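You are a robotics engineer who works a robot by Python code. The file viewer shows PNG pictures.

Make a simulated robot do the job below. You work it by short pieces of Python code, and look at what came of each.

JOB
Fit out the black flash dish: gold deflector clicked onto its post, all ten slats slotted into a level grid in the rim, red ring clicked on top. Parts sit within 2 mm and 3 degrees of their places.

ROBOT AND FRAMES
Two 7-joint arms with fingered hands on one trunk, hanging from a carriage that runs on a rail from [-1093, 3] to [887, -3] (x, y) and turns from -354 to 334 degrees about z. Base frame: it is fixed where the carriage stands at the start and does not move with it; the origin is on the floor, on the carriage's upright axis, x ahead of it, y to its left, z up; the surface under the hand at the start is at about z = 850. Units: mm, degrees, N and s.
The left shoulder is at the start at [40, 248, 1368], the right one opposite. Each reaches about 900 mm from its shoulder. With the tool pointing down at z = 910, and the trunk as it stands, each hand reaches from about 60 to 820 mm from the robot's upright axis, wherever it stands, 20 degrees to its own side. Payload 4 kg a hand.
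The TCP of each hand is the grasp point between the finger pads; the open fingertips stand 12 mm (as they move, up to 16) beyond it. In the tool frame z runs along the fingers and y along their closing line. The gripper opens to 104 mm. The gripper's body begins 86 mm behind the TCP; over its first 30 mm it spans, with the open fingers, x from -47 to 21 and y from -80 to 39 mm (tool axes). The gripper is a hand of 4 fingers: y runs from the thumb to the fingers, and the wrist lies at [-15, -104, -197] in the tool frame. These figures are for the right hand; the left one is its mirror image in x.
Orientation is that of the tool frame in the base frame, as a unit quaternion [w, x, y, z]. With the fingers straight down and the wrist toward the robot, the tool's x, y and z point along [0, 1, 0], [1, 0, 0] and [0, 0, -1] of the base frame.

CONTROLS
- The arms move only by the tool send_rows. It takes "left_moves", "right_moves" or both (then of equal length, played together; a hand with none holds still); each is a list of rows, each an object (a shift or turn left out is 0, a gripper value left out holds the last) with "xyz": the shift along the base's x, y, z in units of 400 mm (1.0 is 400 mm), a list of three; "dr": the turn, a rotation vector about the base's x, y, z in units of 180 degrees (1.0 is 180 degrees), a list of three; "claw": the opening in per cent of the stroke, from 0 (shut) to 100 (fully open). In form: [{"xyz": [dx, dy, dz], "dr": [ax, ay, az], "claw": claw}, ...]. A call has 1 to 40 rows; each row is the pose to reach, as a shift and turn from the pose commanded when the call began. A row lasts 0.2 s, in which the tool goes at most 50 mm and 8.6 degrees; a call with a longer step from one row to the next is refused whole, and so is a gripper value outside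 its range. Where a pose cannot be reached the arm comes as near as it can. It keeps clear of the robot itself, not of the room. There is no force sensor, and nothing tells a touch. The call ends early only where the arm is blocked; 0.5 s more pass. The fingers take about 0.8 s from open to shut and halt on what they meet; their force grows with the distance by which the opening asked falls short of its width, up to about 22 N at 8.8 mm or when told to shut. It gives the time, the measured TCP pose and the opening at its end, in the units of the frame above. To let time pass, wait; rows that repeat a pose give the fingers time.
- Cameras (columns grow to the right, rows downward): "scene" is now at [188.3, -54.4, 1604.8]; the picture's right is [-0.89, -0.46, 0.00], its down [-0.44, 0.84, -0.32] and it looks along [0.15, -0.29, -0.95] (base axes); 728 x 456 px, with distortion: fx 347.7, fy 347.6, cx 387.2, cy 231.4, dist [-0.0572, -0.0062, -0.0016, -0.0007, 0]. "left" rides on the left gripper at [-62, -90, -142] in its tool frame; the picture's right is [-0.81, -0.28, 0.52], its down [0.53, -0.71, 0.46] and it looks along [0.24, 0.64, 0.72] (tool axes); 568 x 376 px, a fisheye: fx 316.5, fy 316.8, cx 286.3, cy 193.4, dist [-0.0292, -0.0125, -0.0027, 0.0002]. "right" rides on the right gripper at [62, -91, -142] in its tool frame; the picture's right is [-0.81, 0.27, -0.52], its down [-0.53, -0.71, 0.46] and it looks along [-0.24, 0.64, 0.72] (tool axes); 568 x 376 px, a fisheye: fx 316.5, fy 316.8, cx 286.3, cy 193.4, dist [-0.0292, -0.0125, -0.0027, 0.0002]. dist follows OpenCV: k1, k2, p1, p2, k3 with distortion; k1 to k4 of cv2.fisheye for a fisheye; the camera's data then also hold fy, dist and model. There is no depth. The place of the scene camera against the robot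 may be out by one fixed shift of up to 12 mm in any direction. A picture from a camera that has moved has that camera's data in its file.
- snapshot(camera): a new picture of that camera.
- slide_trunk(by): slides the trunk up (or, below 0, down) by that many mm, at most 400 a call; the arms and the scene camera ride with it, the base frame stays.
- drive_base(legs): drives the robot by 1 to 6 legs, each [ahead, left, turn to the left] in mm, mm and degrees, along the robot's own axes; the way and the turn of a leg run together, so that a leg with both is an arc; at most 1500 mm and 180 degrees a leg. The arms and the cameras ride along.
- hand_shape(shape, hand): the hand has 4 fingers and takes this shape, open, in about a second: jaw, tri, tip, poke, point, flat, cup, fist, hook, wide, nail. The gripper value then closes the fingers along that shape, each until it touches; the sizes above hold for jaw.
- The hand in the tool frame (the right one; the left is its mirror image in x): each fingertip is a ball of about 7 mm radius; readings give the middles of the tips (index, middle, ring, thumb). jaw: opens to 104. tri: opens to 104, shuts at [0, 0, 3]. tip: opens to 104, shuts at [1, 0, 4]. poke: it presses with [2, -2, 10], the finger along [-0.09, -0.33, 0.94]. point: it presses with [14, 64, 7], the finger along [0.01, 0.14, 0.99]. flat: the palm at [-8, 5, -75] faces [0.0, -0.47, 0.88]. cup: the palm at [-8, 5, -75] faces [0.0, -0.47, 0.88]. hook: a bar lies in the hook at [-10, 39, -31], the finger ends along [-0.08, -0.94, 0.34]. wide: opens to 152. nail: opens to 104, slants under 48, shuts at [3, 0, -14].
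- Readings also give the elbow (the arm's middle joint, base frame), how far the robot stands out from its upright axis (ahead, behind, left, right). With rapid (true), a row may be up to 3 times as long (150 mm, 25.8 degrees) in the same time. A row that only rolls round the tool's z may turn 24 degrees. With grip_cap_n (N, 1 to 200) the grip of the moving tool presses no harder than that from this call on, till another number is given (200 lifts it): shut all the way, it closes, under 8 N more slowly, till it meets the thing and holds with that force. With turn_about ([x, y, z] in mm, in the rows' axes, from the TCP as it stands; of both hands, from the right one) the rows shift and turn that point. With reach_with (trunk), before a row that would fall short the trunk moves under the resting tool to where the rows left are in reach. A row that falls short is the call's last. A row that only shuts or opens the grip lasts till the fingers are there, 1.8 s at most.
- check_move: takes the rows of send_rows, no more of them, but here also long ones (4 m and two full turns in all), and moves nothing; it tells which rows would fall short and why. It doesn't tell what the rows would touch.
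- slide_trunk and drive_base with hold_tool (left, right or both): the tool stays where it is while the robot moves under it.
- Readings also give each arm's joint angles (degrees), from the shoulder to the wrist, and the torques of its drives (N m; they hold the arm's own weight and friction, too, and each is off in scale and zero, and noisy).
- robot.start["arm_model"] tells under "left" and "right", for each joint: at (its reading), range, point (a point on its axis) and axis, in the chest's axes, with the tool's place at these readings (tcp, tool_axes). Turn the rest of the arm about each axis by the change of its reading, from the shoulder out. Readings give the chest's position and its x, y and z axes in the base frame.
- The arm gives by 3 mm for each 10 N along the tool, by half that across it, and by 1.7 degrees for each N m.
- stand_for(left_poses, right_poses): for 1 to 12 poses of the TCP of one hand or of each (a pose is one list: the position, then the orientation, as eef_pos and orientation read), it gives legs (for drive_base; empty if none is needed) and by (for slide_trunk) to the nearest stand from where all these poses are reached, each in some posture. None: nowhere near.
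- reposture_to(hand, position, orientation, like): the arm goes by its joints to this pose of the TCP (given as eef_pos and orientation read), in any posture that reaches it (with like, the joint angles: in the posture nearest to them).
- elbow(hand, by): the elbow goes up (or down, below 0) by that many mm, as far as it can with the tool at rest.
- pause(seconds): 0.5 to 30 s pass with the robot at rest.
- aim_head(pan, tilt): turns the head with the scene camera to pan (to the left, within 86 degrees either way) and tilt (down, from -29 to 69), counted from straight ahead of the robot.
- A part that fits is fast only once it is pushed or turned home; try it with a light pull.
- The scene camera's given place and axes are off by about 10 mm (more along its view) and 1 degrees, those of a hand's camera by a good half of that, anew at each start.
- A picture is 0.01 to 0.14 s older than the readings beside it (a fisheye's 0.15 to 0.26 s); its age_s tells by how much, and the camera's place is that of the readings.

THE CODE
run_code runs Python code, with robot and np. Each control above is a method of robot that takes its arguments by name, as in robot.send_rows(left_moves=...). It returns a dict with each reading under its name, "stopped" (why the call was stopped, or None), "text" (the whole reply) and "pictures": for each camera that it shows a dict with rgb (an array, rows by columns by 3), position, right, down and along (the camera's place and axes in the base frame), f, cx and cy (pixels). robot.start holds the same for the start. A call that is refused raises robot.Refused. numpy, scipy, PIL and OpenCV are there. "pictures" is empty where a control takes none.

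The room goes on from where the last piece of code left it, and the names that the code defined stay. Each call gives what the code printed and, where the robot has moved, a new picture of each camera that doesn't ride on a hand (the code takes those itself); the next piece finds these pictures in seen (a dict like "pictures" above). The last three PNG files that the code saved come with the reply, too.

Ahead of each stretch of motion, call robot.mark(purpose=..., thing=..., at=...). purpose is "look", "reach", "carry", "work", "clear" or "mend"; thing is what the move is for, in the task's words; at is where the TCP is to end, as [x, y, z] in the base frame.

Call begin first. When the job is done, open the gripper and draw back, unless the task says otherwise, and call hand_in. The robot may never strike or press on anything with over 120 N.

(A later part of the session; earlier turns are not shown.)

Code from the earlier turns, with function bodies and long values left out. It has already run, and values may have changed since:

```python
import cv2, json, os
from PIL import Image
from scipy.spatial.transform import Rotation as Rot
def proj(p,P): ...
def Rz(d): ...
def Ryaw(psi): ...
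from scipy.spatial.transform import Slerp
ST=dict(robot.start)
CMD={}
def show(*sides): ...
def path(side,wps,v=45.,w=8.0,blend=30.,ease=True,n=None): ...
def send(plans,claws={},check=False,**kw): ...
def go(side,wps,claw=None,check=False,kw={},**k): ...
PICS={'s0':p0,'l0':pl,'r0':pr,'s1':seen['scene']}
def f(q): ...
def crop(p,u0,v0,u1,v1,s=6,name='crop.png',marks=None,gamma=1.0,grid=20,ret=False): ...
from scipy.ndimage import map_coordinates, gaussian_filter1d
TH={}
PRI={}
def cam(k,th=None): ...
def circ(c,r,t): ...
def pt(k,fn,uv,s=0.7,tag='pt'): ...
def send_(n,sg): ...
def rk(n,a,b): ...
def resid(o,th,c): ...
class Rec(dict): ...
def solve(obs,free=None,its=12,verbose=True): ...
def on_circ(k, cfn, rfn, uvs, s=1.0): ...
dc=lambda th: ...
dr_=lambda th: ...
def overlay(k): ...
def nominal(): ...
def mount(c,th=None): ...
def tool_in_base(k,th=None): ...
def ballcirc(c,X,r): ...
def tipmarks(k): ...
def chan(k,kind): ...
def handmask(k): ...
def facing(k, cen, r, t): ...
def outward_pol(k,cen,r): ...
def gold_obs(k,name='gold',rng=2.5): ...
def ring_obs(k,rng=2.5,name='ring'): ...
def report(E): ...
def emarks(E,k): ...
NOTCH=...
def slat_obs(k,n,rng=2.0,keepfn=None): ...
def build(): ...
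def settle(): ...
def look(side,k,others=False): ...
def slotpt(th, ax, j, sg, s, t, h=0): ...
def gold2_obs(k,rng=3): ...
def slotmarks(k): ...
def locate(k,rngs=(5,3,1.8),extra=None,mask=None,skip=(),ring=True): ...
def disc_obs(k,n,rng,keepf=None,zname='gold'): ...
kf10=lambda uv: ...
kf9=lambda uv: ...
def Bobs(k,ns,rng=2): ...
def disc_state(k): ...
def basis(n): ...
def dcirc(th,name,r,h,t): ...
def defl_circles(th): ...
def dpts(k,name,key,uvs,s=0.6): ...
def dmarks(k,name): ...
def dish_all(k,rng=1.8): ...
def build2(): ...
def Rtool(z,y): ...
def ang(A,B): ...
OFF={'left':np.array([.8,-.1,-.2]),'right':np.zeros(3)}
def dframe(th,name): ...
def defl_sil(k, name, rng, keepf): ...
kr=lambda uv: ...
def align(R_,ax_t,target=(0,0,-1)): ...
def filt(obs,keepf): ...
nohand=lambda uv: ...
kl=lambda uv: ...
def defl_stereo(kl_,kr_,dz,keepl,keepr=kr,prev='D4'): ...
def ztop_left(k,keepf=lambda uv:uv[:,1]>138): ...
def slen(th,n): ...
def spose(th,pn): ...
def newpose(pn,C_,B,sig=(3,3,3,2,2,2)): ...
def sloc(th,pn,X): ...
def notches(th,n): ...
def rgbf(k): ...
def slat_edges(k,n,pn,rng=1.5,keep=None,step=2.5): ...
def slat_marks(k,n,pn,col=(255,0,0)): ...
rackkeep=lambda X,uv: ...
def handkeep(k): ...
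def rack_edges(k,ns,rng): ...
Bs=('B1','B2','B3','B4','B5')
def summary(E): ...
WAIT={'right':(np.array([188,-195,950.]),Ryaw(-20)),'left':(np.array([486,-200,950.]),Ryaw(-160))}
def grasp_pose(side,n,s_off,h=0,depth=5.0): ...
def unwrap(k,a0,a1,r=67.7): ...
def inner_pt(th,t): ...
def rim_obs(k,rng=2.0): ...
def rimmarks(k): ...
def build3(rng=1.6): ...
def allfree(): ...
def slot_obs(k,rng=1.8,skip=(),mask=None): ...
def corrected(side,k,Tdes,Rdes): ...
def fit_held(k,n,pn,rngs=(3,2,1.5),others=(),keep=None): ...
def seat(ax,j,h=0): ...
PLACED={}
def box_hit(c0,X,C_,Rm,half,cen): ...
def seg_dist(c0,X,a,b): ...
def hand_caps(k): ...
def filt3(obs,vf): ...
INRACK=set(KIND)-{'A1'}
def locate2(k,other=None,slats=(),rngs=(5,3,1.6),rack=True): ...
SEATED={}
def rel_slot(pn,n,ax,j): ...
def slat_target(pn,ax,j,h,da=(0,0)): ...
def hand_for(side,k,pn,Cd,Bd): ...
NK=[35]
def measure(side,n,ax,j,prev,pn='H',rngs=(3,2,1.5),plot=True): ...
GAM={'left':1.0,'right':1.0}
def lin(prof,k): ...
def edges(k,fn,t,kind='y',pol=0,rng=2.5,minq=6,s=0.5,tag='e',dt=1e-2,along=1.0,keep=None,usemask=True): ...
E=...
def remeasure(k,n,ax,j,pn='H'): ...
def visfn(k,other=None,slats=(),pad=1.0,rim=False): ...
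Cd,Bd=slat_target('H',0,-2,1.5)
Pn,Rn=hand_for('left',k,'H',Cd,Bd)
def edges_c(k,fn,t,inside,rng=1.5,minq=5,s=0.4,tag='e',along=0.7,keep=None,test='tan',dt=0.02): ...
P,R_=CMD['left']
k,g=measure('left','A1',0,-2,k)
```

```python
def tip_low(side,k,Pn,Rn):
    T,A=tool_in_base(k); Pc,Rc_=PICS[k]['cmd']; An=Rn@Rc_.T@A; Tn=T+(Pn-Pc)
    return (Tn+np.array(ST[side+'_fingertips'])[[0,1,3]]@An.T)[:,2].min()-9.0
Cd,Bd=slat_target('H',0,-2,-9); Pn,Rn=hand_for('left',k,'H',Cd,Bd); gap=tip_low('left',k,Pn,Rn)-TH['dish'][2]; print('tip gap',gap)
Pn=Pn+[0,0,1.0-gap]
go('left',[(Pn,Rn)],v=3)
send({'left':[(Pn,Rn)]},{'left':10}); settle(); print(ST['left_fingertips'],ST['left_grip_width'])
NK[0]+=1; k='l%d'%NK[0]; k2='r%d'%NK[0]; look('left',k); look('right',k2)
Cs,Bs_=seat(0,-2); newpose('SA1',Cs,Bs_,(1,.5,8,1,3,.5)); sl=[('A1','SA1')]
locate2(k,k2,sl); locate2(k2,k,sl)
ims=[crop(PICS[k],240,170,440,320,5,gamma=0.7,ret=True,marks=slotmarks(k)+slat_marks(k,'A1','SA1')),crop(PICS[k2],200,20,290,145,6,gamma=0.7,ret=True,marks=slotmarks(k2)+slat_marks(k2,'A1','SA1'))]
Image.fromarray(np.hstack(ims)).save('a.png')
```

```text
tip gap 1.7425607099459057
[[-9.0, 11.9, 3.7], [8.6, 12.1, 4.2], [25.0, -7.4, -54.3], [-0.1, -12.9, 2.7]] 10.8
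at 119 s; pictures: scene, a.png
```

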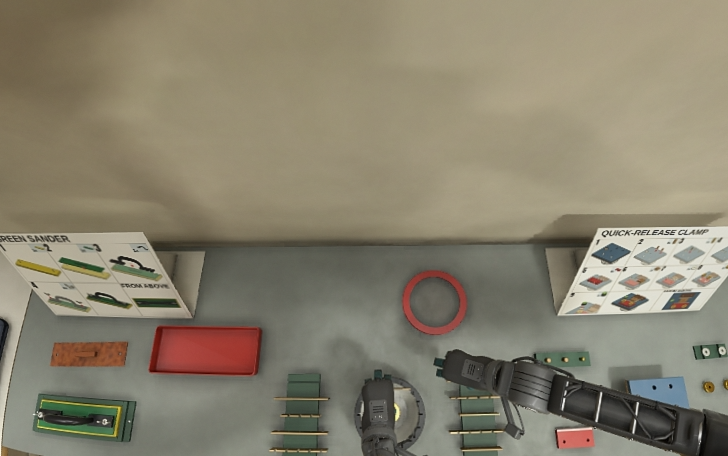

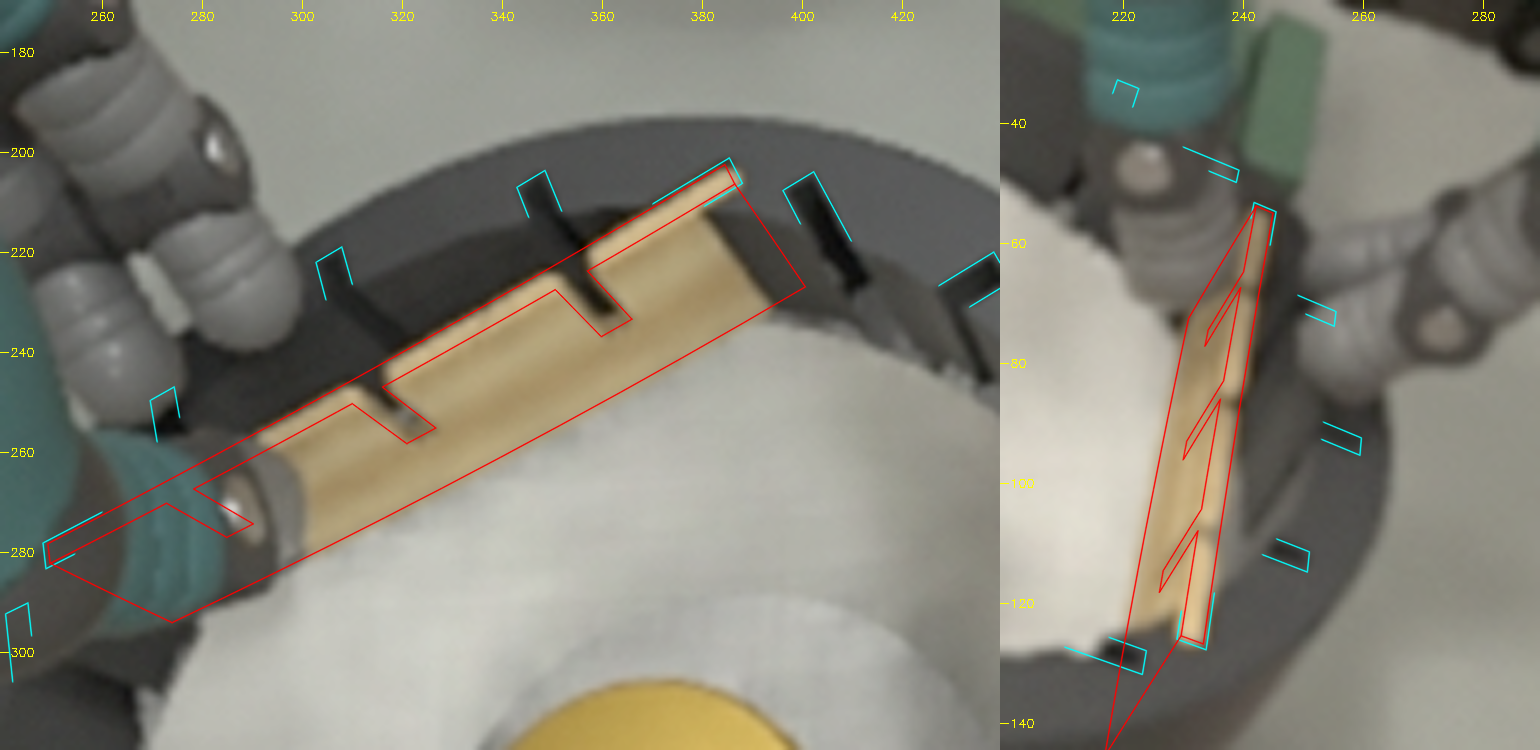

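```python
def check_seated(k,k2,n,ax,j):
    pn='S'+n; Cs,Bs_=seat(ax,j); newpose(pn,Cs,Rz(TH['dish'][3]+90*ax),(.7,.7,3,1,1.5,.4)); pl=[(a,b) for a,b in PLACED.items() if a!=n]
    g,sd=fit_held(k,n,pn,(2.5,1.5),keep=visfn(k,k2,pl,rim=True),others=[(k2,visfn(k2,k,pl,rim=True))]); rel_slot(pn,n,ax,j); print('  points',sum(len(o[2]) for o in g),'sd',sd)
    PLACED[n]=pn; SEATED[n]=(ax,j); return g
check_seated(k,k2,'A1',0,-2)
def other(s): return 'right' if s=='left' else 'left'
def both_look(prevs=None):
    NK[0]+=1; ks={s:s[0]+str(NK[0]) for s in('left','right')}
    for s in ks: look(s,ks[s]); PRI['d_'+ks[s]]=(np.zeros(6),np.array([1.5,1.5,1.5,.2,.2,.2]))
    for s in ks: locate2(ks[s],ks[other(s)],list(PLACED.items()))
    return ks
def swap(leaving,side,n,s_off,label):
    """the leaving hand rises from the dish and goes to watch; side goes over slat n"""
    Pg,Rg=grasp_pose(side,n,s_off,h=17); Pg=Pg-OFF[side]
    robot.mark(purpose='reach',thing=label,at=[float(x) for x in Pg])
    P,R_=CMD[leaving]; W,RW=WAIT[leaving]
    p1=path(leaving,[(P+[0,0,22],None),((P+W)/2*[1,1,0]+[0,0,968],None if False else Slerp([0,1],Rot.from_matrix([R_,RW]))(.5).as_matrix()),(W,RW)],v=35,w=7.5,blend=20)
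    p2=path(side,[(Pg+[0,0,22],Rg),(Pg,Rg)],v=35,w=7.5,blend=15)
    m=max(len(p1),len(p2))
    send({leaving:p1,side:p2},{leaving:[None,None]+[17]*(m-2),side:17}); settle(); show()
OFF={'left':np.array([-.8,-1.0,-.2]),'right':np.array([2.5,-.5,0])}
swap('left','right','B2',0,'medium slat, notches up')
ks=both_look()
for s in ks: print(s,tool_in_base(ks[s])[0]-CMD[s][0])
crop(PICS[ks['right']],0,60,440,376,3,'a.png',gamma=0.8,marks=[m for n in Bs for m in slat_marks(ks['right'],n,'P'+n)]+tipmarks(ks['right'])+rimmarks(ks['right']))
crop(PICS[ks['left']],260,0,530,190,5,'b.png',gamma=0.7,marks=rimmarks(ks['left'])+slotmarks(ks['left'])+slat_marks(ks['left'],'A1','SA1'))
```

```text
A1: along -0.38 | across ends 0.52 0.70 | bottom height ends -25.63 -25.76 | roll 0.90 pitch 0.08 yaw 0.11
  points 114 sd [0.16 0.11 0.22 0.17 0.49 0.23]
left meas [ 486.1 -201.5  950.6] cmd [ 486. -200.  950.] yaw -160.21 zaxis(deg) [ 0.19 -0.13] w 18.2 q [11.7, 60.7, -82.2, 113.2, 15.5, -19.0, 9.4] el [847.4, -91.9, 1368.6]
right meas [ 121.4 -133.1  897.7] cmd [ 119.95 -134.4   896.4 ] yaw -90.46 zaxis(deg) [0.12 0.23] w 17.4 q [-55.1, 12.3, -12.1, 106.1, -41.9, -18.5, 52.0] el [24.1, 205.2, 1341.8]
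t 122.1 base [334.3, 0.5, -90.7] chest z 1549.8 out [251.0, 284.0, 588.0, 375.0]
left [-0.06 -0.96 -0.45]
right [3.55 0.09 0.8 ]
at 122 s; pictures: scene, a.png, b.png
```

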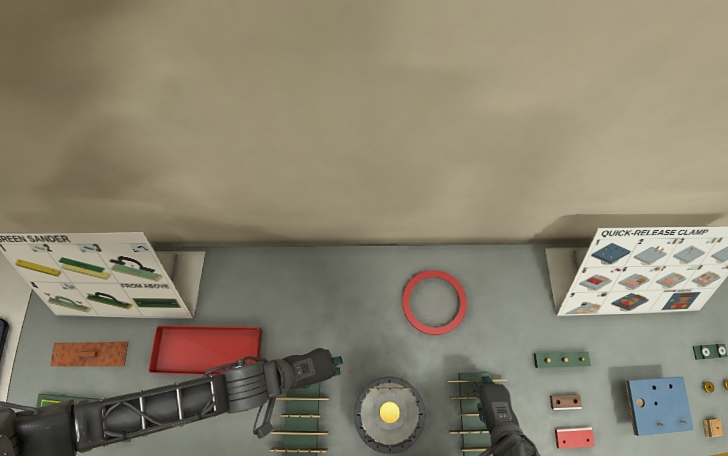

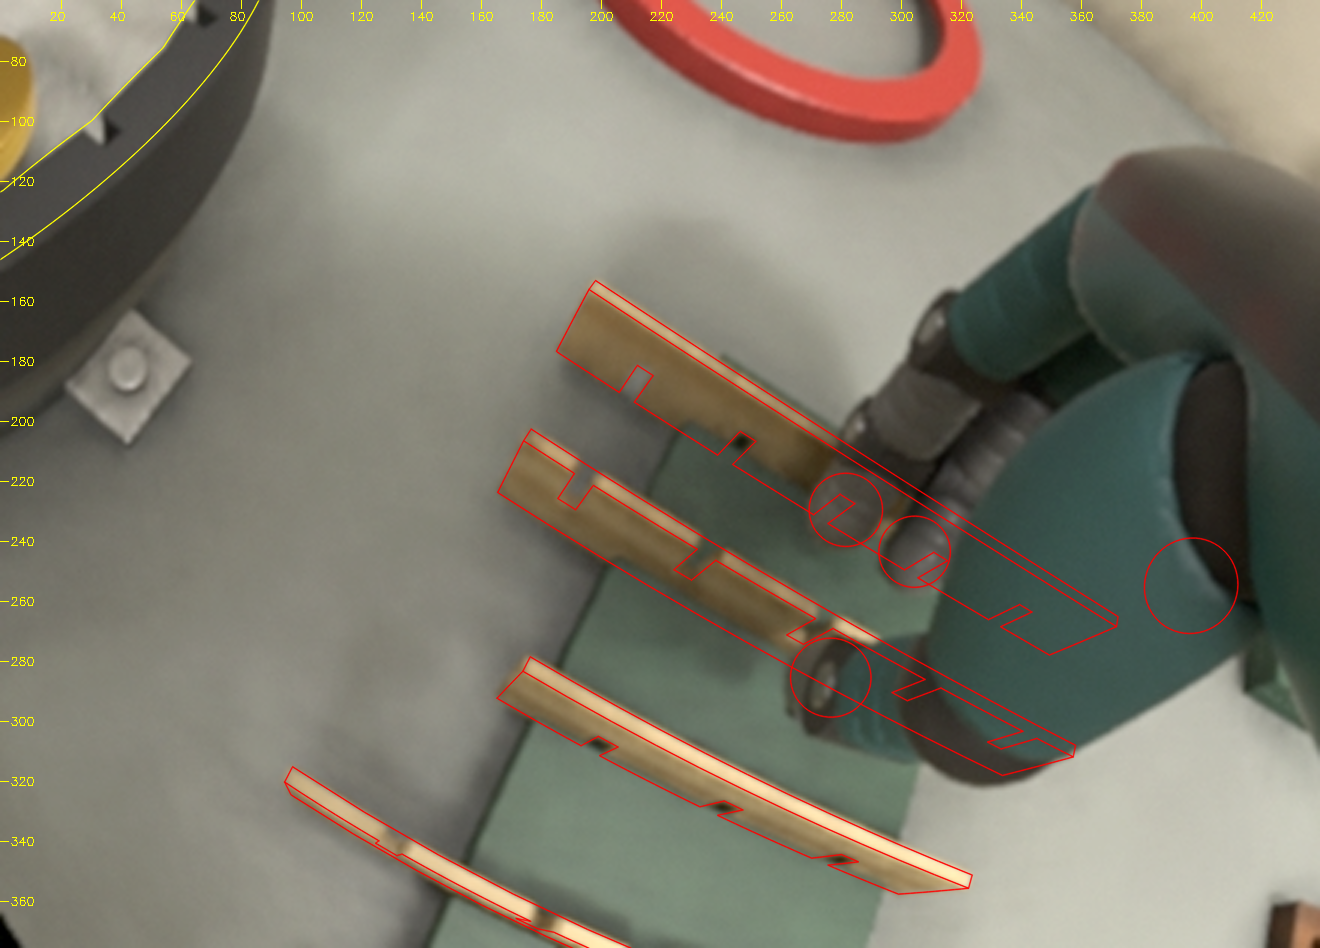

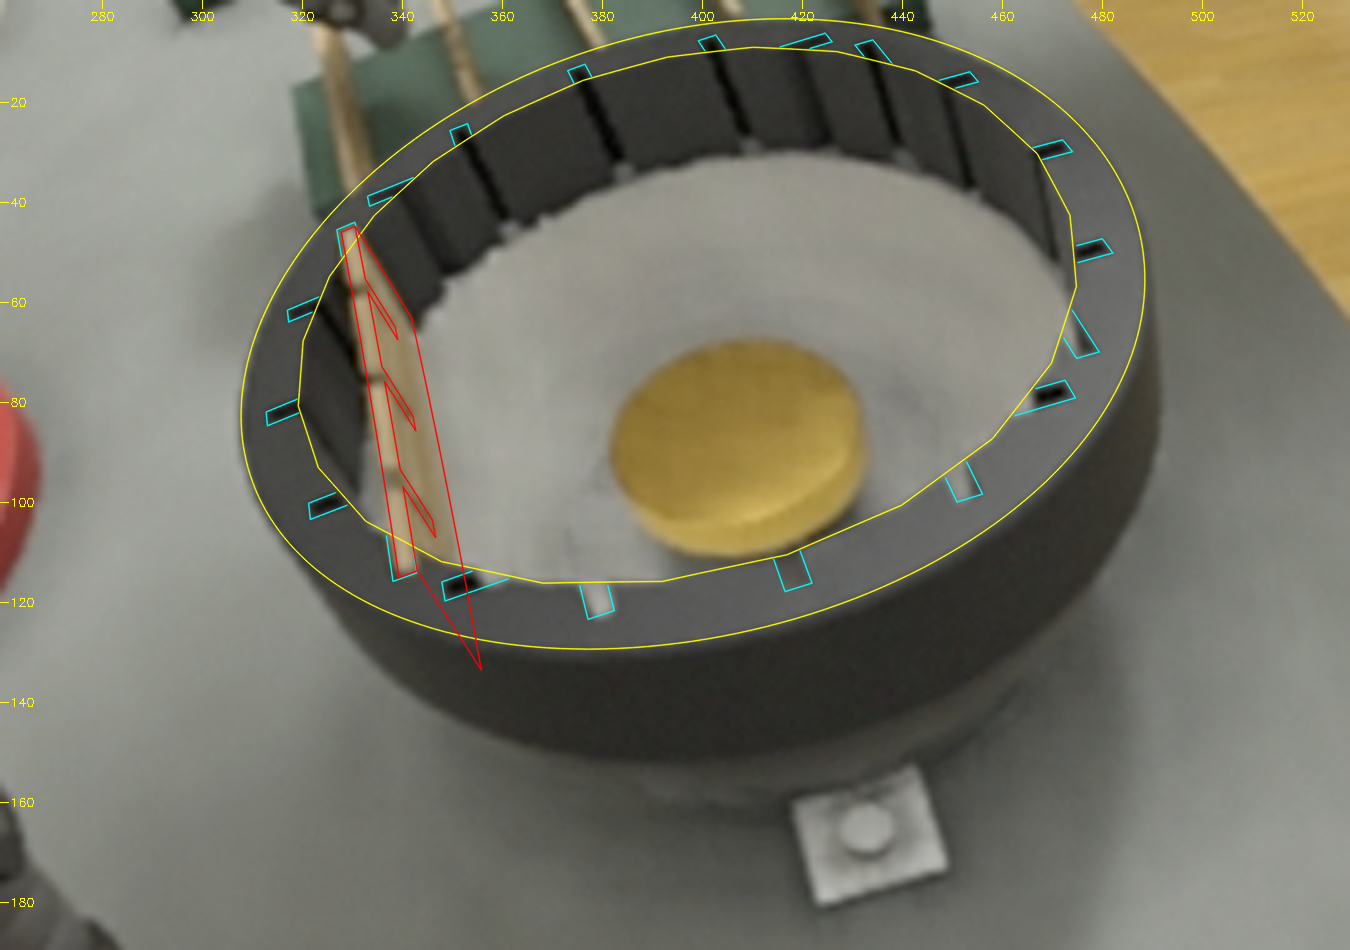

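```python
WAIT={'right':(np.array([186,-195,968.]),Ryaw(-20)),'left':(np.array([486,-200,970.]),Ryaw(-160))}
GR={}
def pick(side,k,n,s_off,cap=6,yt=-0.7,depth=5.5):
    Pg,Rg=grasp_pose(side,n,s_off,depth=depth); Pg=Pg-Rg[:,1]*yt; Pn,Rn=corrected(side,k,Pg,Rg)
    go(side,[(Pn+[0,0,9],Rn),(Pn,Rn)],v=8,blend=3)
    send({side:[(Pn,Rn)]},{side:0},grip_cap_n=cap); print('gripped',ST[side+'_fingertips'],ST[side+'_grip_width'])
    C_,Rm=spose(TH,'P'+n); GR['C']=Rg.T@(C_-Pg); GR['R']=Rg.T@Rm; INRACK.discard(n)
def carry(side,n,ax,j,label,h=7.0,pre=np.eye(3)):
    P,R_=CMD[side]; Cs,_=seat(ax,j,25+h); B=Rz(TH['dish'][3]+(0 if ax==0 else (-90 if side=='left' else 90)))
    Rt=B@(pre@GR['R']).T; Tt=Cs-Rt@GR['C']-OFFD[side]
    robot.mark(purpose='carry',thing=label,at=[float(x) for x in Tt-[0,0,h+9]])
    p=path(side,[(P+[0,0,10],None)],v=6,ease=False); CMD_=CMD[side]; CMD[side]=p[-1]
    p+=path(side,[(np.r_[P[:2],976],None),(np.r_[Tt[:2],976],Rt),(Tt,Rt)],v=40,w=7.5,blend=28); CMD[side]=CMD_
    send({side:p}); settle(); show(side); print(ST[side+'_fingertips'])
def first_measure(side,n,ax,j,pre=np.eye(3)):
    oth=other(side); NK[0]+=1; k=side[0]+str(NK[0]); k2=oth[0]+str(NK[0]); look(side,k); look(oth,k2)
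    for kk in (k,k2): PRI['d_'+kk]=(np.zeros(6),np.array([1.5,1.5,1.5,.2,.2,.2]))
    def init(): T,A=tool_in_base(k); newpose('H',T+A@GR['C'],A@pre@GR['R'],(2,3,3,8,4,4)); return T,A
    init(); sl=[(n,'H')]+list(PLACED.items()); El=locate2(k,k2,sl); T,A=init(); Er=locate2(k2,k,sl); pl=list(PLACED.items())
    best=None
    for r0 in (0,6,-6):
      for y0 in (0,2.5,-2.5):
        init(); TH['H'][3]=r0; TH['H'][5]=y0
        g,sd=fit_held(k,n,'H',(4,3,2,1.5),keep=visfn(k,k2,pl,rim=True),others=[(k2,visfn(k2,k,pl,rim=True))])
        sc=sum((np.abs(resid(o,TH,cam(o[0])))<1.2).sum() for o in g)
        if best is None or sc>best[0]: best=(sc,TH['H'].copy(),g,sd)
        if sc>150: break
      if best[0]>150: break
    TH['H']=best[1]; g=best[2]; rel_slot('H',n,ax,j); C_,Rm=spose(TH,'H')
    print('  inliers',best[0],'in tool',A.T@(C_-T),'turn in grip',np.degrees(Rot.from_matrix(A.T@Rm@GR['R'].T).as_rotvec()),'tool-cmd',T-CMD[side][0])
    plot_held(k,k2,n,g); return k,g
def plot_held(k,k2,n,g,pn='H'):
    ims=[]
    for kk in (k,k2):
        L_=slen(TH,n); uv=proj(cam(kk),sloc(TH,pn,[[s*L_/2,0,z] for s in(-1,0,1) for z in (0,-32)])); u0,v0=np.maximum(uv.min(0).astype(int)-14,0); u1,v1=np.minimum(uv.max(0).astype(int)+14,[568,376])
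        s_=max(2,min(7,int(760/(v1-v0)),int(960/(u1-u0))))
        ims.append(crop(PICS[kk],u0,v0,u1,v1,s_,gamma=0.75,ret=True,marks=slotmarks(kk)+slat_marks(kk,n,pn)+emarks(g,kk)))
    hh=max(i.shape[0] for i in ims); Image.fromarray(np.hstack([np.pad(i,((0,hh-i.shape[0]),(0,6),(0,0))) for i in ims])).save('a.png')
OFFD={'left':np.array([0,-.3,0.]),'right':np.array([2.8,-1,.3])}
pick('right',ks['right'],'B2',0)
carry('right','B2',0,-1,'medium slat, notches up')
k,g=first_measure('right','B2',0,-1)
```

```text
gripped [[9.3, 5.6, 4.1], [-9.0, 6.3, 4.2], [-24.7, -6.5, -60.2], [0.7, -3.0, 2.5]] 0.2
right meas [ 335.1 -134.7  961.2] cmd [ 334.02 -134.85  959.96] yaw -90.23 zaxis(deg) [0.12 0.69] w 0.2 q [-38.9, 11.2, -50.6, 106.0, -59.4, -55.8, 70.0] el [44.9, 148.2, 1285.4]
t 127.8 base [334.3, 0.5, -90.7] chest z 1550.1 out [251.0, 230.0, 588.0, 356.0]
[[9.3, 5.6, 4.1], [-9.2, 6.5, 4.4], [-24.5, -5.0, -66.1], [0.7, -3.0, 2.5]]
B2: along -0.26 | across ends -3.87 3.67 | bottom height ends 11.49 2.15 | roll 1.53 pitch 4.04 yaw 3.17
  inliers 99 in tool [ 1.62 -1.46 -1.29] turn in grip [ 1.17 -4.1  -3.07] tool-cmd [ 2.69 -2.47  0.42]
at 128 s; pictures: scene, a.png
```

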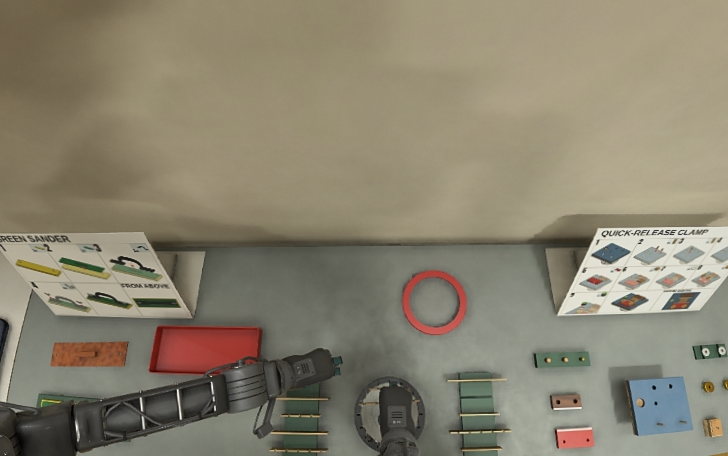

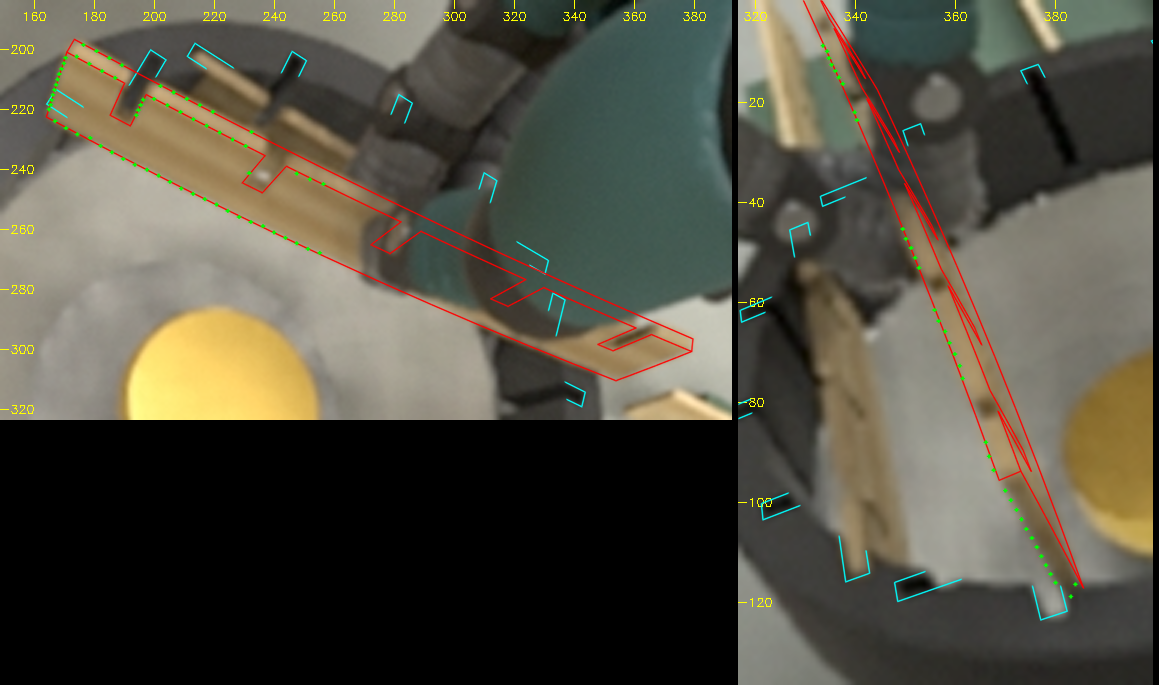

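```python
PL=np.array([(0,150),(40,138),(110,115),(160,100),(195,102),(212,118),(255,158),(270,170),(275,195),(292,205),(298,222),(306,236),(299,243),(299,275),(290,281),(272,284),(258,289),(245,298),(228,300),(205,293),(180,276),(158,262),(135,305),(110,330),(85,350),(85,376),(0,376)],float)
PR=np.c_[570-PL[:,0],PL[:,1]+3]; PR[12:17,0]+=[2,-2,-4,-3,0]
def handmask(k):
    p=PICS[k]
    if 'mask2' in p: return p['mask2']
    tp=np.array(p['tips'])
    if p['cam']!='scene' and tp[0,1]<9 and tp[2,2]<-40:
        m=np.zeros(p['rgb'].shape[:2],np.uint8); cv2.fillPoly(m,[(PL if p['cam']=='left' else PR).astype(np.int32)],1); p['mask2']=m; return m
    return handmask_old(k)
if 'handmask_old' not in globals():
    def handmask_old(k):
        p=PICS[k]
        if 'mask' in p: return p['mask']
        m=np.zeros(p['rgb'].shape[:2],np.uint8)
        poly=np.array([(0,150),(40,138),(160,98),(200,100),(255,135),(255,200),(262,270),(0,376)],float)
        T,A=tool_in_base(k); c=cam(k); tp=proj(c,np.array(p['tips'])@A.T+T)
        if p['cam']=='right': poly[:,0]=568-poly[:,0]+4; poly[:,1]+=4
        f=(lambda u,v:(u,v)) if p['cam']=='left' else (lambda u,v:(572-u,v+6))
        cv2.fillPoly(m,[poly.astype(np.int32)],1)
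        cv2.fillPoly(m,[np.array([f(0,376),f(90,376),f(160,290),f(230,335),f(275,300),f(255,200),f(0,200)],np.int32)],1)
        for q in tp[:2]: cv2.line(m,tuple(int(x) for x in f(225,150)),tuple(int(x) for x in q),1,34)
        cv2.line(m,tuple(int(x) for x in f(205,175)),tuple(int(x) for x in tp[2]),1,26)
        cv2.line(m,tuple(int(x) for x in f(225,290)),tuple(int(x) for x in tp[3]+[0,4]),1,56)
        p['mask']=m; return m
def slat_edges(k,n,pn,rng=1.5,keep=None,step=2.5):
    C_,Rm=spose(TH,pn); cl=Rm.T@(cam(k)['position']-C_); Hh,tk,nw,nd=TH['sd']; L_=slen(TH,n); up=NOTCH[n][0]=='up'; out=[]
    f=1 if cl[1]>0 else -1; D=np.linalg.norm(cl); mpp=D/316; ex,ey,ez=Rm.T
    face_px=Hh*(abs(cl[1])-tk/2)/np.hypot(cl[1],cl[2])/mpp
    s=np.arange(-L_/2+2,L_/2-1.9,step); s=s-s.mean(); nt=notches(TH,n); solid=np.min(np.abs(s[:,None]-nt),1)>nw/2+1.2*mpp+.8
    st=s[solid] if up else s; sb=s if up else s[solid]
    P=lambda x,y,z:np.stack(np.broadcast_arrays(x,y,z),-1)
    def add(fn,t,ins,tag,**kw): out.extend(edges_c(k,lambda th,t:sloc(th,pn,fn(th,t)),t,ins,rng,tag=tag,keep=keep,**kw))
    add(lambda th,t:P(t,-f*th['sd'][1]/2,0),st,f*ey,'topfar')
    if face_px>3:
        add(lambda th,t:P(t,f*th['sd'][1]/2,0),st,-f*ey,'topnear',test='bright',s=0.6)
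        add(lambda th,t:P(t,f*th['sd'][1]/2,-th['sd'][0]),sb,ez,'bottom')
    elif face_px<1.2: add(lambda th,t:P(t,f*th['sd'][1]/2,-th['sd'][0]*.5*(face_px>0)),st,-f*ey,'topsil',s=0.6)
    else: add(lambda th,t:P(t,f*th['sd'][1]/2,-th['sd'][0]*.8),s[solid],-f*ey,'botsil',s=1.0)
    zz=np.arange(2.,Hh-1.9,2.)
    for e in (1,-1):
        vis=e*cl[0]>L_/2; de=cl-[e*L_/2,0,0]
        if not vis: add(lambda th,t,e=e:P(e*slen(th,n)/2,t,0),np.array([-.6,.6]),-e*ex,'topend%+d'%e,along=.3,s=.6)
        else: add(lambda th,t,e=e:P(e*slen(th,n)/2,t,-th['sd'][0]),np.array([-.6,.6]),ez,'botend%+d'%e,along=.3,s=.6)
        if Hh*np.hypot(de[0],de[1])/np.linalg.norm(de)/mpp>8:
            if vis:
                add(lambda th,t,e=e:P(e*slen(th,n)/2,-f*th['sd'][1]/2,-t),zz,f*ey,'end%+d'%e)
                if face_px<1.2: add(lambda th,t,e=e:P(e*slen(th,n)/2,f*th['sd'][1]/2,-t),zz,-f*ey,'end%+d'%e,s=.6)
            elif face_px>5: add(lambda th,t,e=e:P(e*slen(th,n)/2,f*th['sd'][1]/2,-t),zz,-e*ex,'end%+d'%e)
    if face_px>8:
        for i,x in enumerate(nt):
            sg=1 if cl[0]>x else -1
            z=np.arange(2.,nd-2.5,2.); z=z if up else Hh-z
            add(lambda th,t,i=i,sg=sg:P(notches(th,n)[i]+sg*th['sd'][2]/2,f*th['sd'][1]/2,-t),z,sg*ex,'notch',test='any',s=0.7)
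    return out
g=remeasure(k,'B2',0,-1); summary(g); plot_held(k,'l'+k[1:],'B2',g)
cl_=lambda X:np.r_[X,X[:1]]
Image.fromarray(np.vstack([crop(PICS['l44'],60,90,420,376,3,ret=True,gamma=.7,marks=[(cl_(PL),(255,0,0),'l')]),crop(PICS[k],150,90,510,376,3,ret=True,gamma=.7,marks=[(cl_(PR),(255,0,0),'l')])])).save('b.png')
```

```text
B2: along -0.31 | across ends -4.09 3.56 | bottom height ends 11.84 1.93 | roll 1.29 pitch 4.28 yaw 3.23
r47 topfar n16 -0.19/0.17 | r47 topnear n22 0.02/0.27 | r47 bottom n34 -0.10/0.24 | r47 end+1 n11 -0.01/0.14 | r47 topend- n2 0.42/0.12 | r47 end-1 n11 -0.05/0.12 | r47 notch n5 0.13/0.11 | l47 topfar n24 0.07/0.23 | l47 topnear n15 -0.15/0.17 | l47 bottom n31 0.19/0.43 | l47 botend+ n2 0.32/1.07 | l47 end+1 n11 0.03/0.07
at 128 s; pictures: a.png, b.png
```

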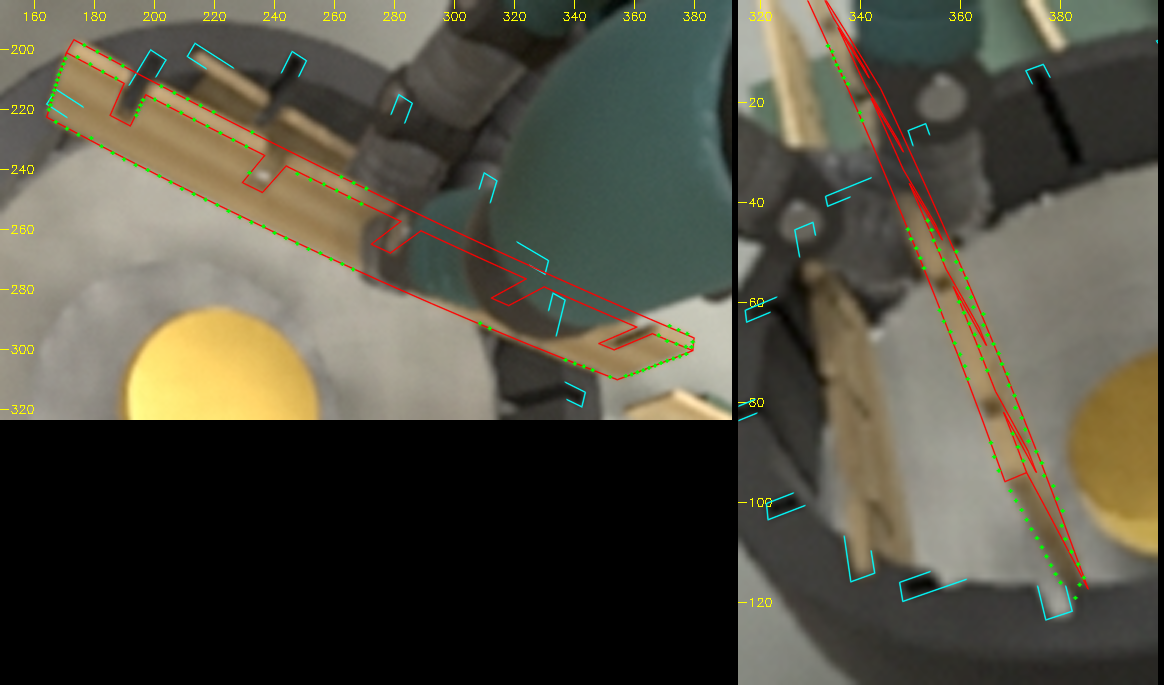

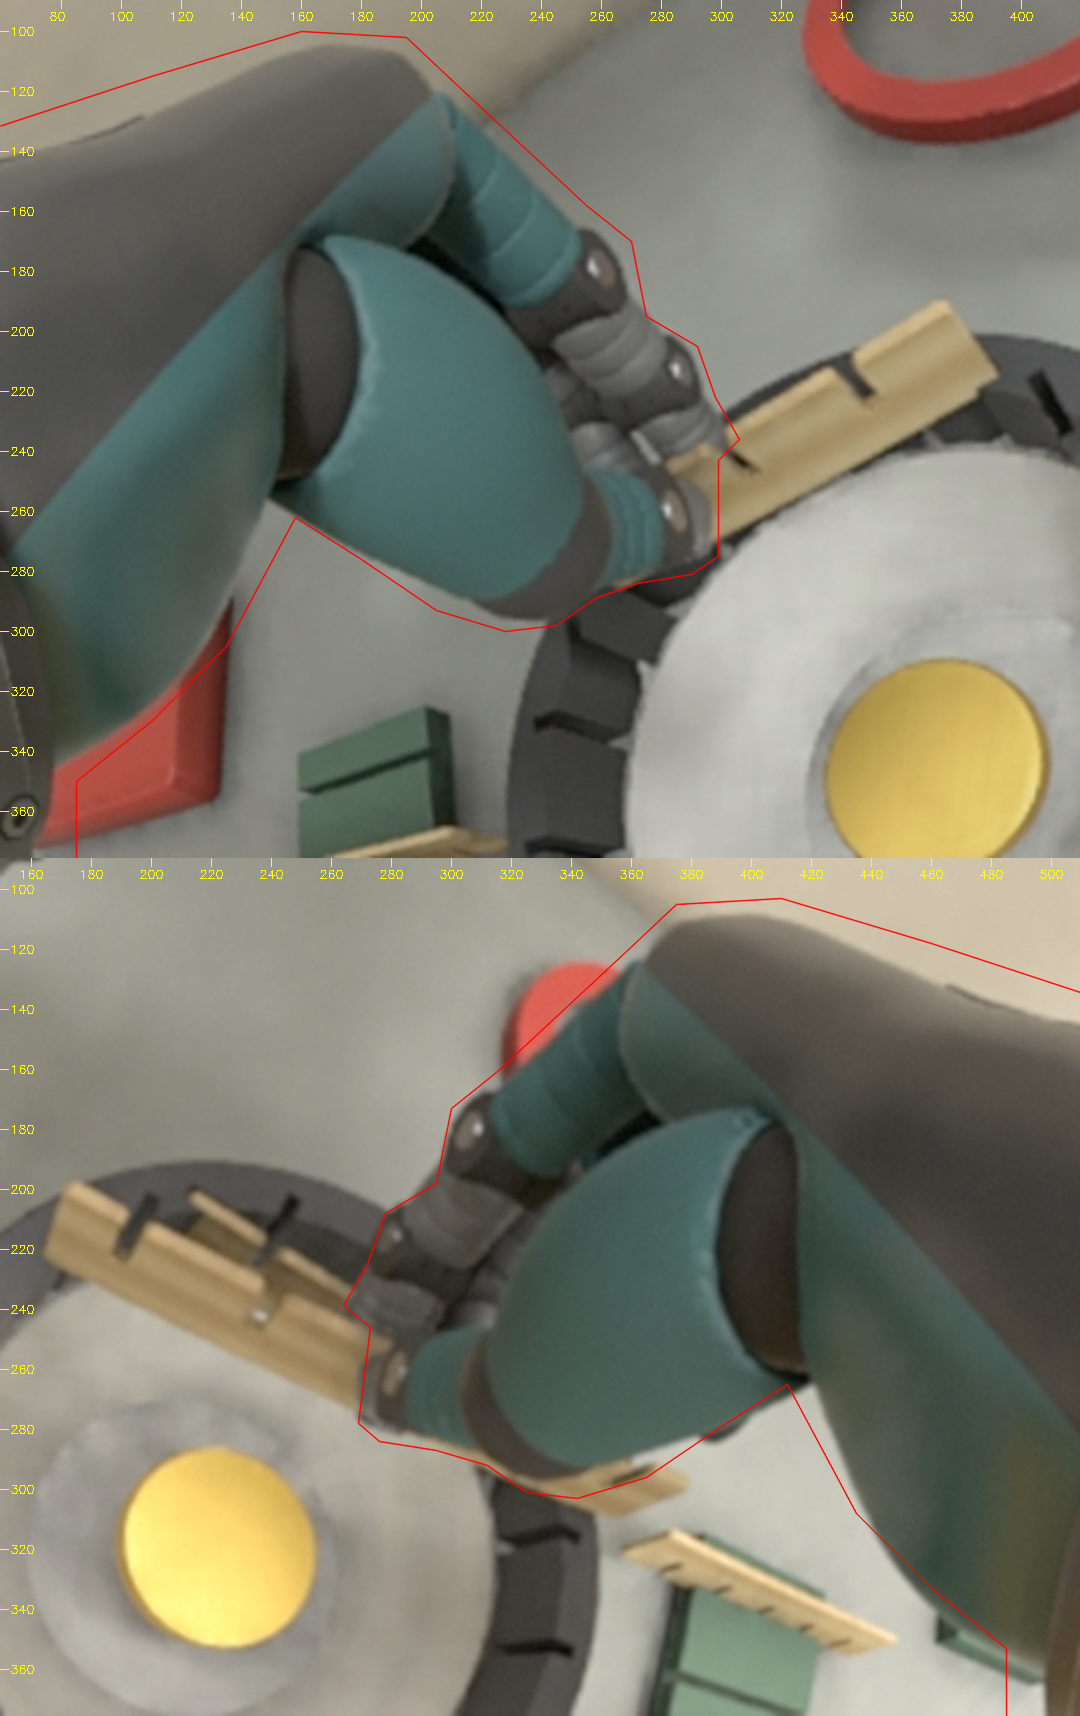

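```python
print(k, CMD)
Cd,Bd=slat_target('H',0,-1,3.0); Pn,Rn=hand_for('right',k,'H',Cd,Bd)
print(Pn, Pn-CMD['right'][0] if isinstance(CMD['right'],(tuple,list)) else None)
```

```text
r47 {'left': (array([ 486., -200.,  950.]), array([[ 0.34, -0.94,  0.  ],
       [-0.94, -0.34, -0.  ],
       [ 0.  , -0.  , -1.  ]])), 'right': (array([ 334.02, -134.85,  959.96]), array([[ 1.  , -0.01,  0.  ],
       [-0.01, -1.  ,  0.01],
       [ 0.  , -0.01, -1.  ]]))}
[ 332.49 -134.    956.06] [-1.53  0.85 -3.9 ]
at 128 s; pictures: none, as the robot has not moved
```

```python
Cd,Bd=slat_target('H',0,-1,2.5); Pn,Rn=hand_for('right',k,'H',Cd,Bd)
go('right',[(Pn,Rn)],v=6,w=2.5); settle()
k,g=measure('right','B2',0,-1,k)
```

```text
B2: along -0.99 | across ends -0.22 0.07 | bottom height ends 2.51 2.00 | roll 0.00 pitch 0.22 yaw 0.12
  moved in grip [0.05 0.01 0.16] [0.21 0.04 0.02] sd [0.07 0.05 0.1  0.12 0.11 0.05] tool-cmd [ 1.73 -2.57  0.01]
at 130 s; pictures: scene, a.png
```

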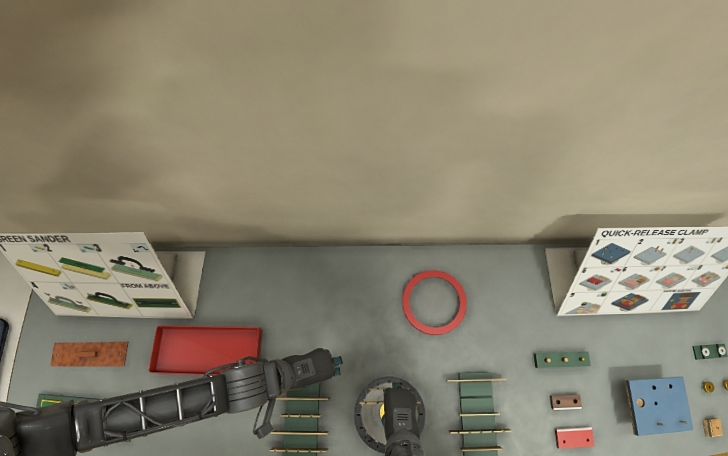

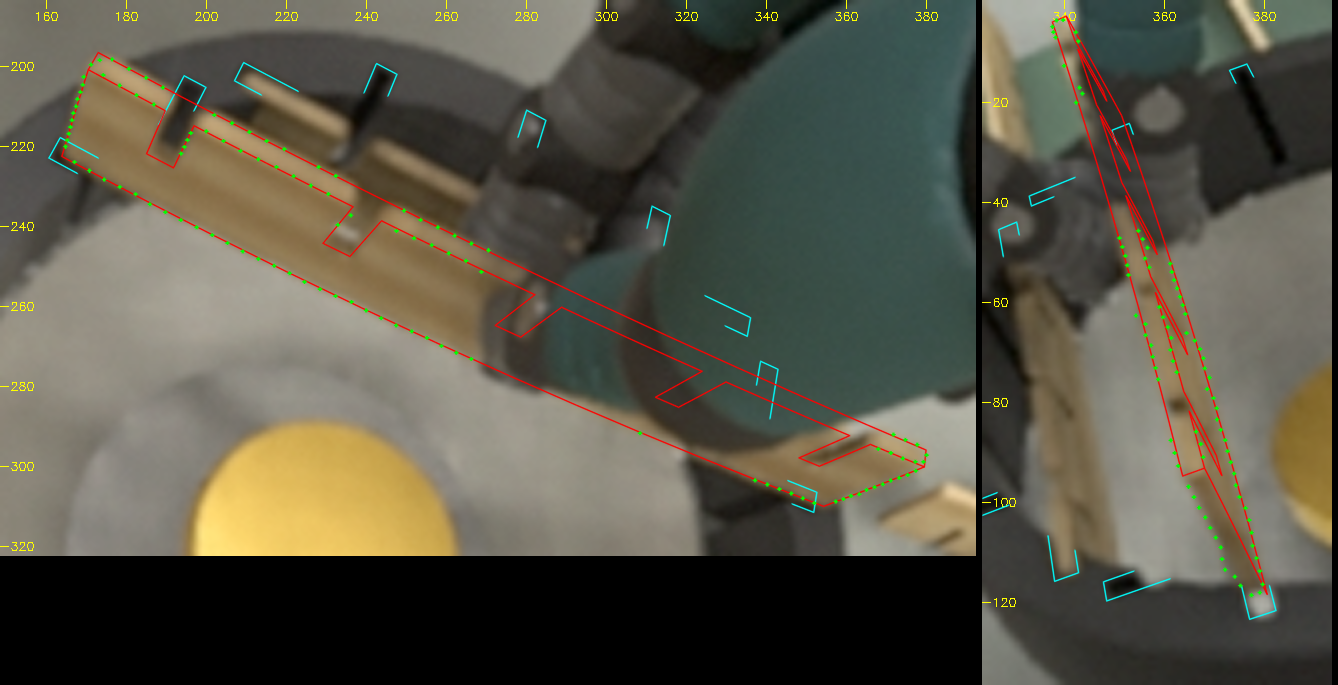

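```python
Cd,Bd=slat_target('H',0,-1,1.3); P1,R1=hand_for('right',k,'H',Cd,Bd)
print(P1-CMD['right'][0])
go('right',[(P1,R1),(P1-[0,0,3.8],R1)],v=2.5,w=2,blend=0.3); settle()
k,g=measure('right','B2',0,-1,k)
```

```text
[ 0.9   0.08 -0.96]
B2: along -0.48 | across ends -0.22 0.36 | bottom height ends -2.66 -2.96 | roll 0.13 pitch 0.13 yaw 0.25
  moved in grip [-0.09 -0.05 -0.06] [ 0.11 -0.1   0.14] sd [0.07 0.06 0.12 0.13 0.13 0.05] tool-cmd [ 1.39 -2.51 -0.23]
at 131 s; pictures: scene, a.png
```

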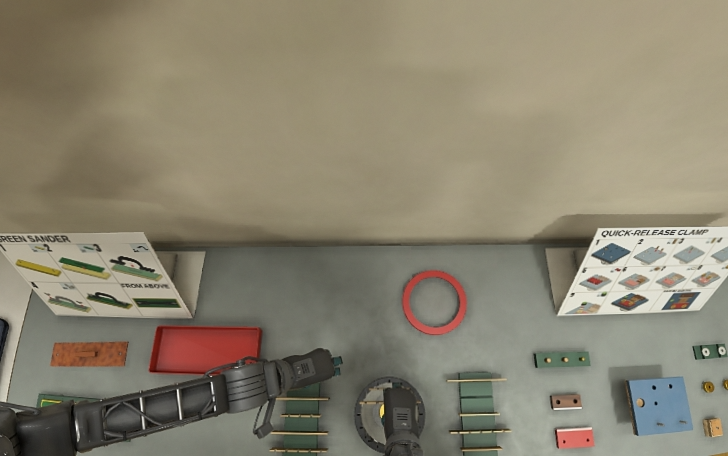

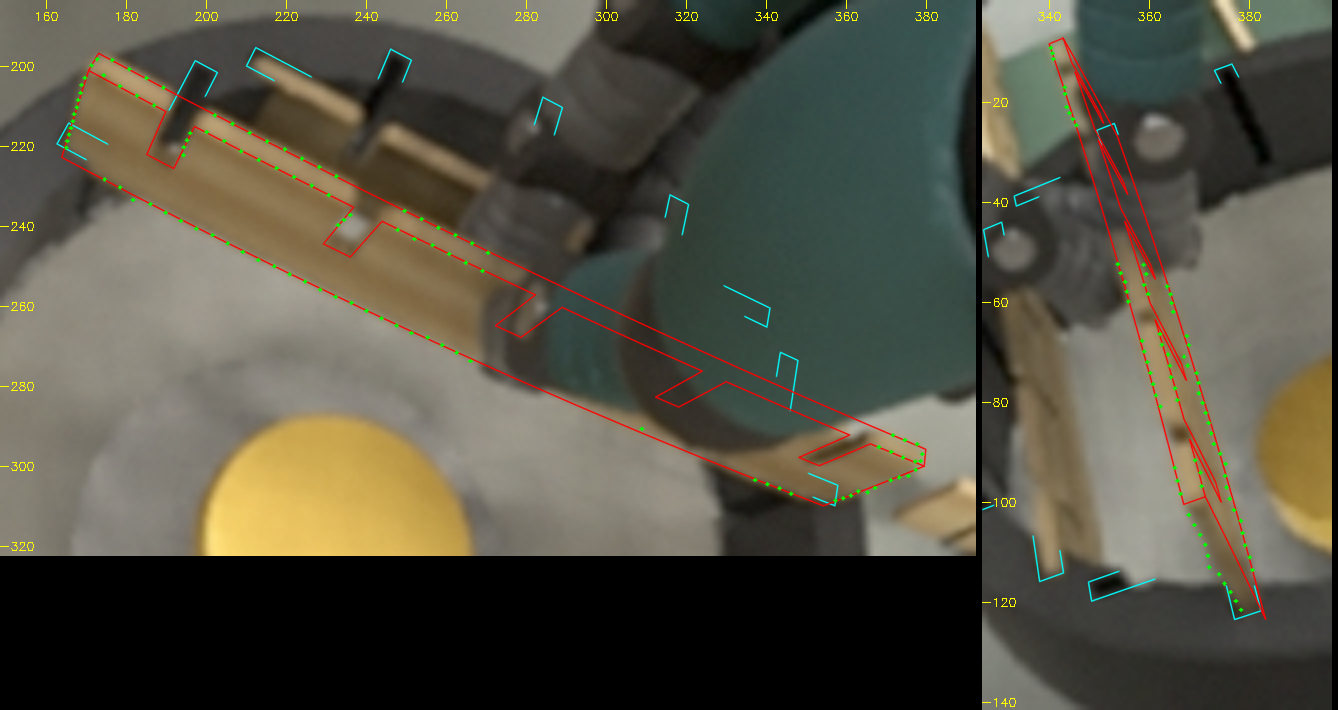

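```python
def lower_release(side,n,ax,j,k,hmax=-12,gap=1.0,claw=10,check=True):
    Cd,Bd=slat_target('H',ax,j,hmax); Pn,Rn=hand_for(side,k,'H',Cd,Bd)
    g_=tip_low(side,k,Pn,Rn)-TH['dish'][2]
    if g_<gap: Pn=Pn+[0,0,gap-g_]
    print('insert to',hmax+max(0,gap-g_))
    go(side,[(Pn,Rn)],v=5,w=2)
    robot.mark(purpose='clear',thing='slat',at=[float(x) for x in Pn])
    send({side:[(Pn,Rn)]},{side:claw}); settle()
    ks=both_look()
    g=check_seated(ks[side],ks[other(side)],n,ax,j)
    return ks,g
print(TH['dish'])
ks,g=lower_release('right','B2',0,-1,k)
ims=[crop(PICS[ks['right']],120,120,420,376,3,gamma=0.75,ret=True,marks=slat_marks(ks['right'],'B2','SB2')),crop(PICS[ks['left']],250,0,450,200,4,gamma=0.75,ret=True,marks=slat_marks(ks['left'],'B2','SB2'))]
def hcat(ims,name):
    hh=max(i.shape[0] for i in ims); Image.fromarray(np.hstack([np.pad(i,((0,hh-i.shape[0]),(0,6),(0,0))) for i in ims])).save(name)
hcat(ims,'a.png')
```

```text
[ 336.98 -108.27  929.94   -0.33]
insert to -8.422690223130303
B2: along 0.17 | across ends -0.18 -0.05 | bottom height ends -25.63 -25.96 | roll 0.23 pitch 0.14 yaw 0.06
  points 140 sd [0.16 0.08 0.31 0.15 0.47 0.13]
at 134 s; pictures: scene, a.png
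```

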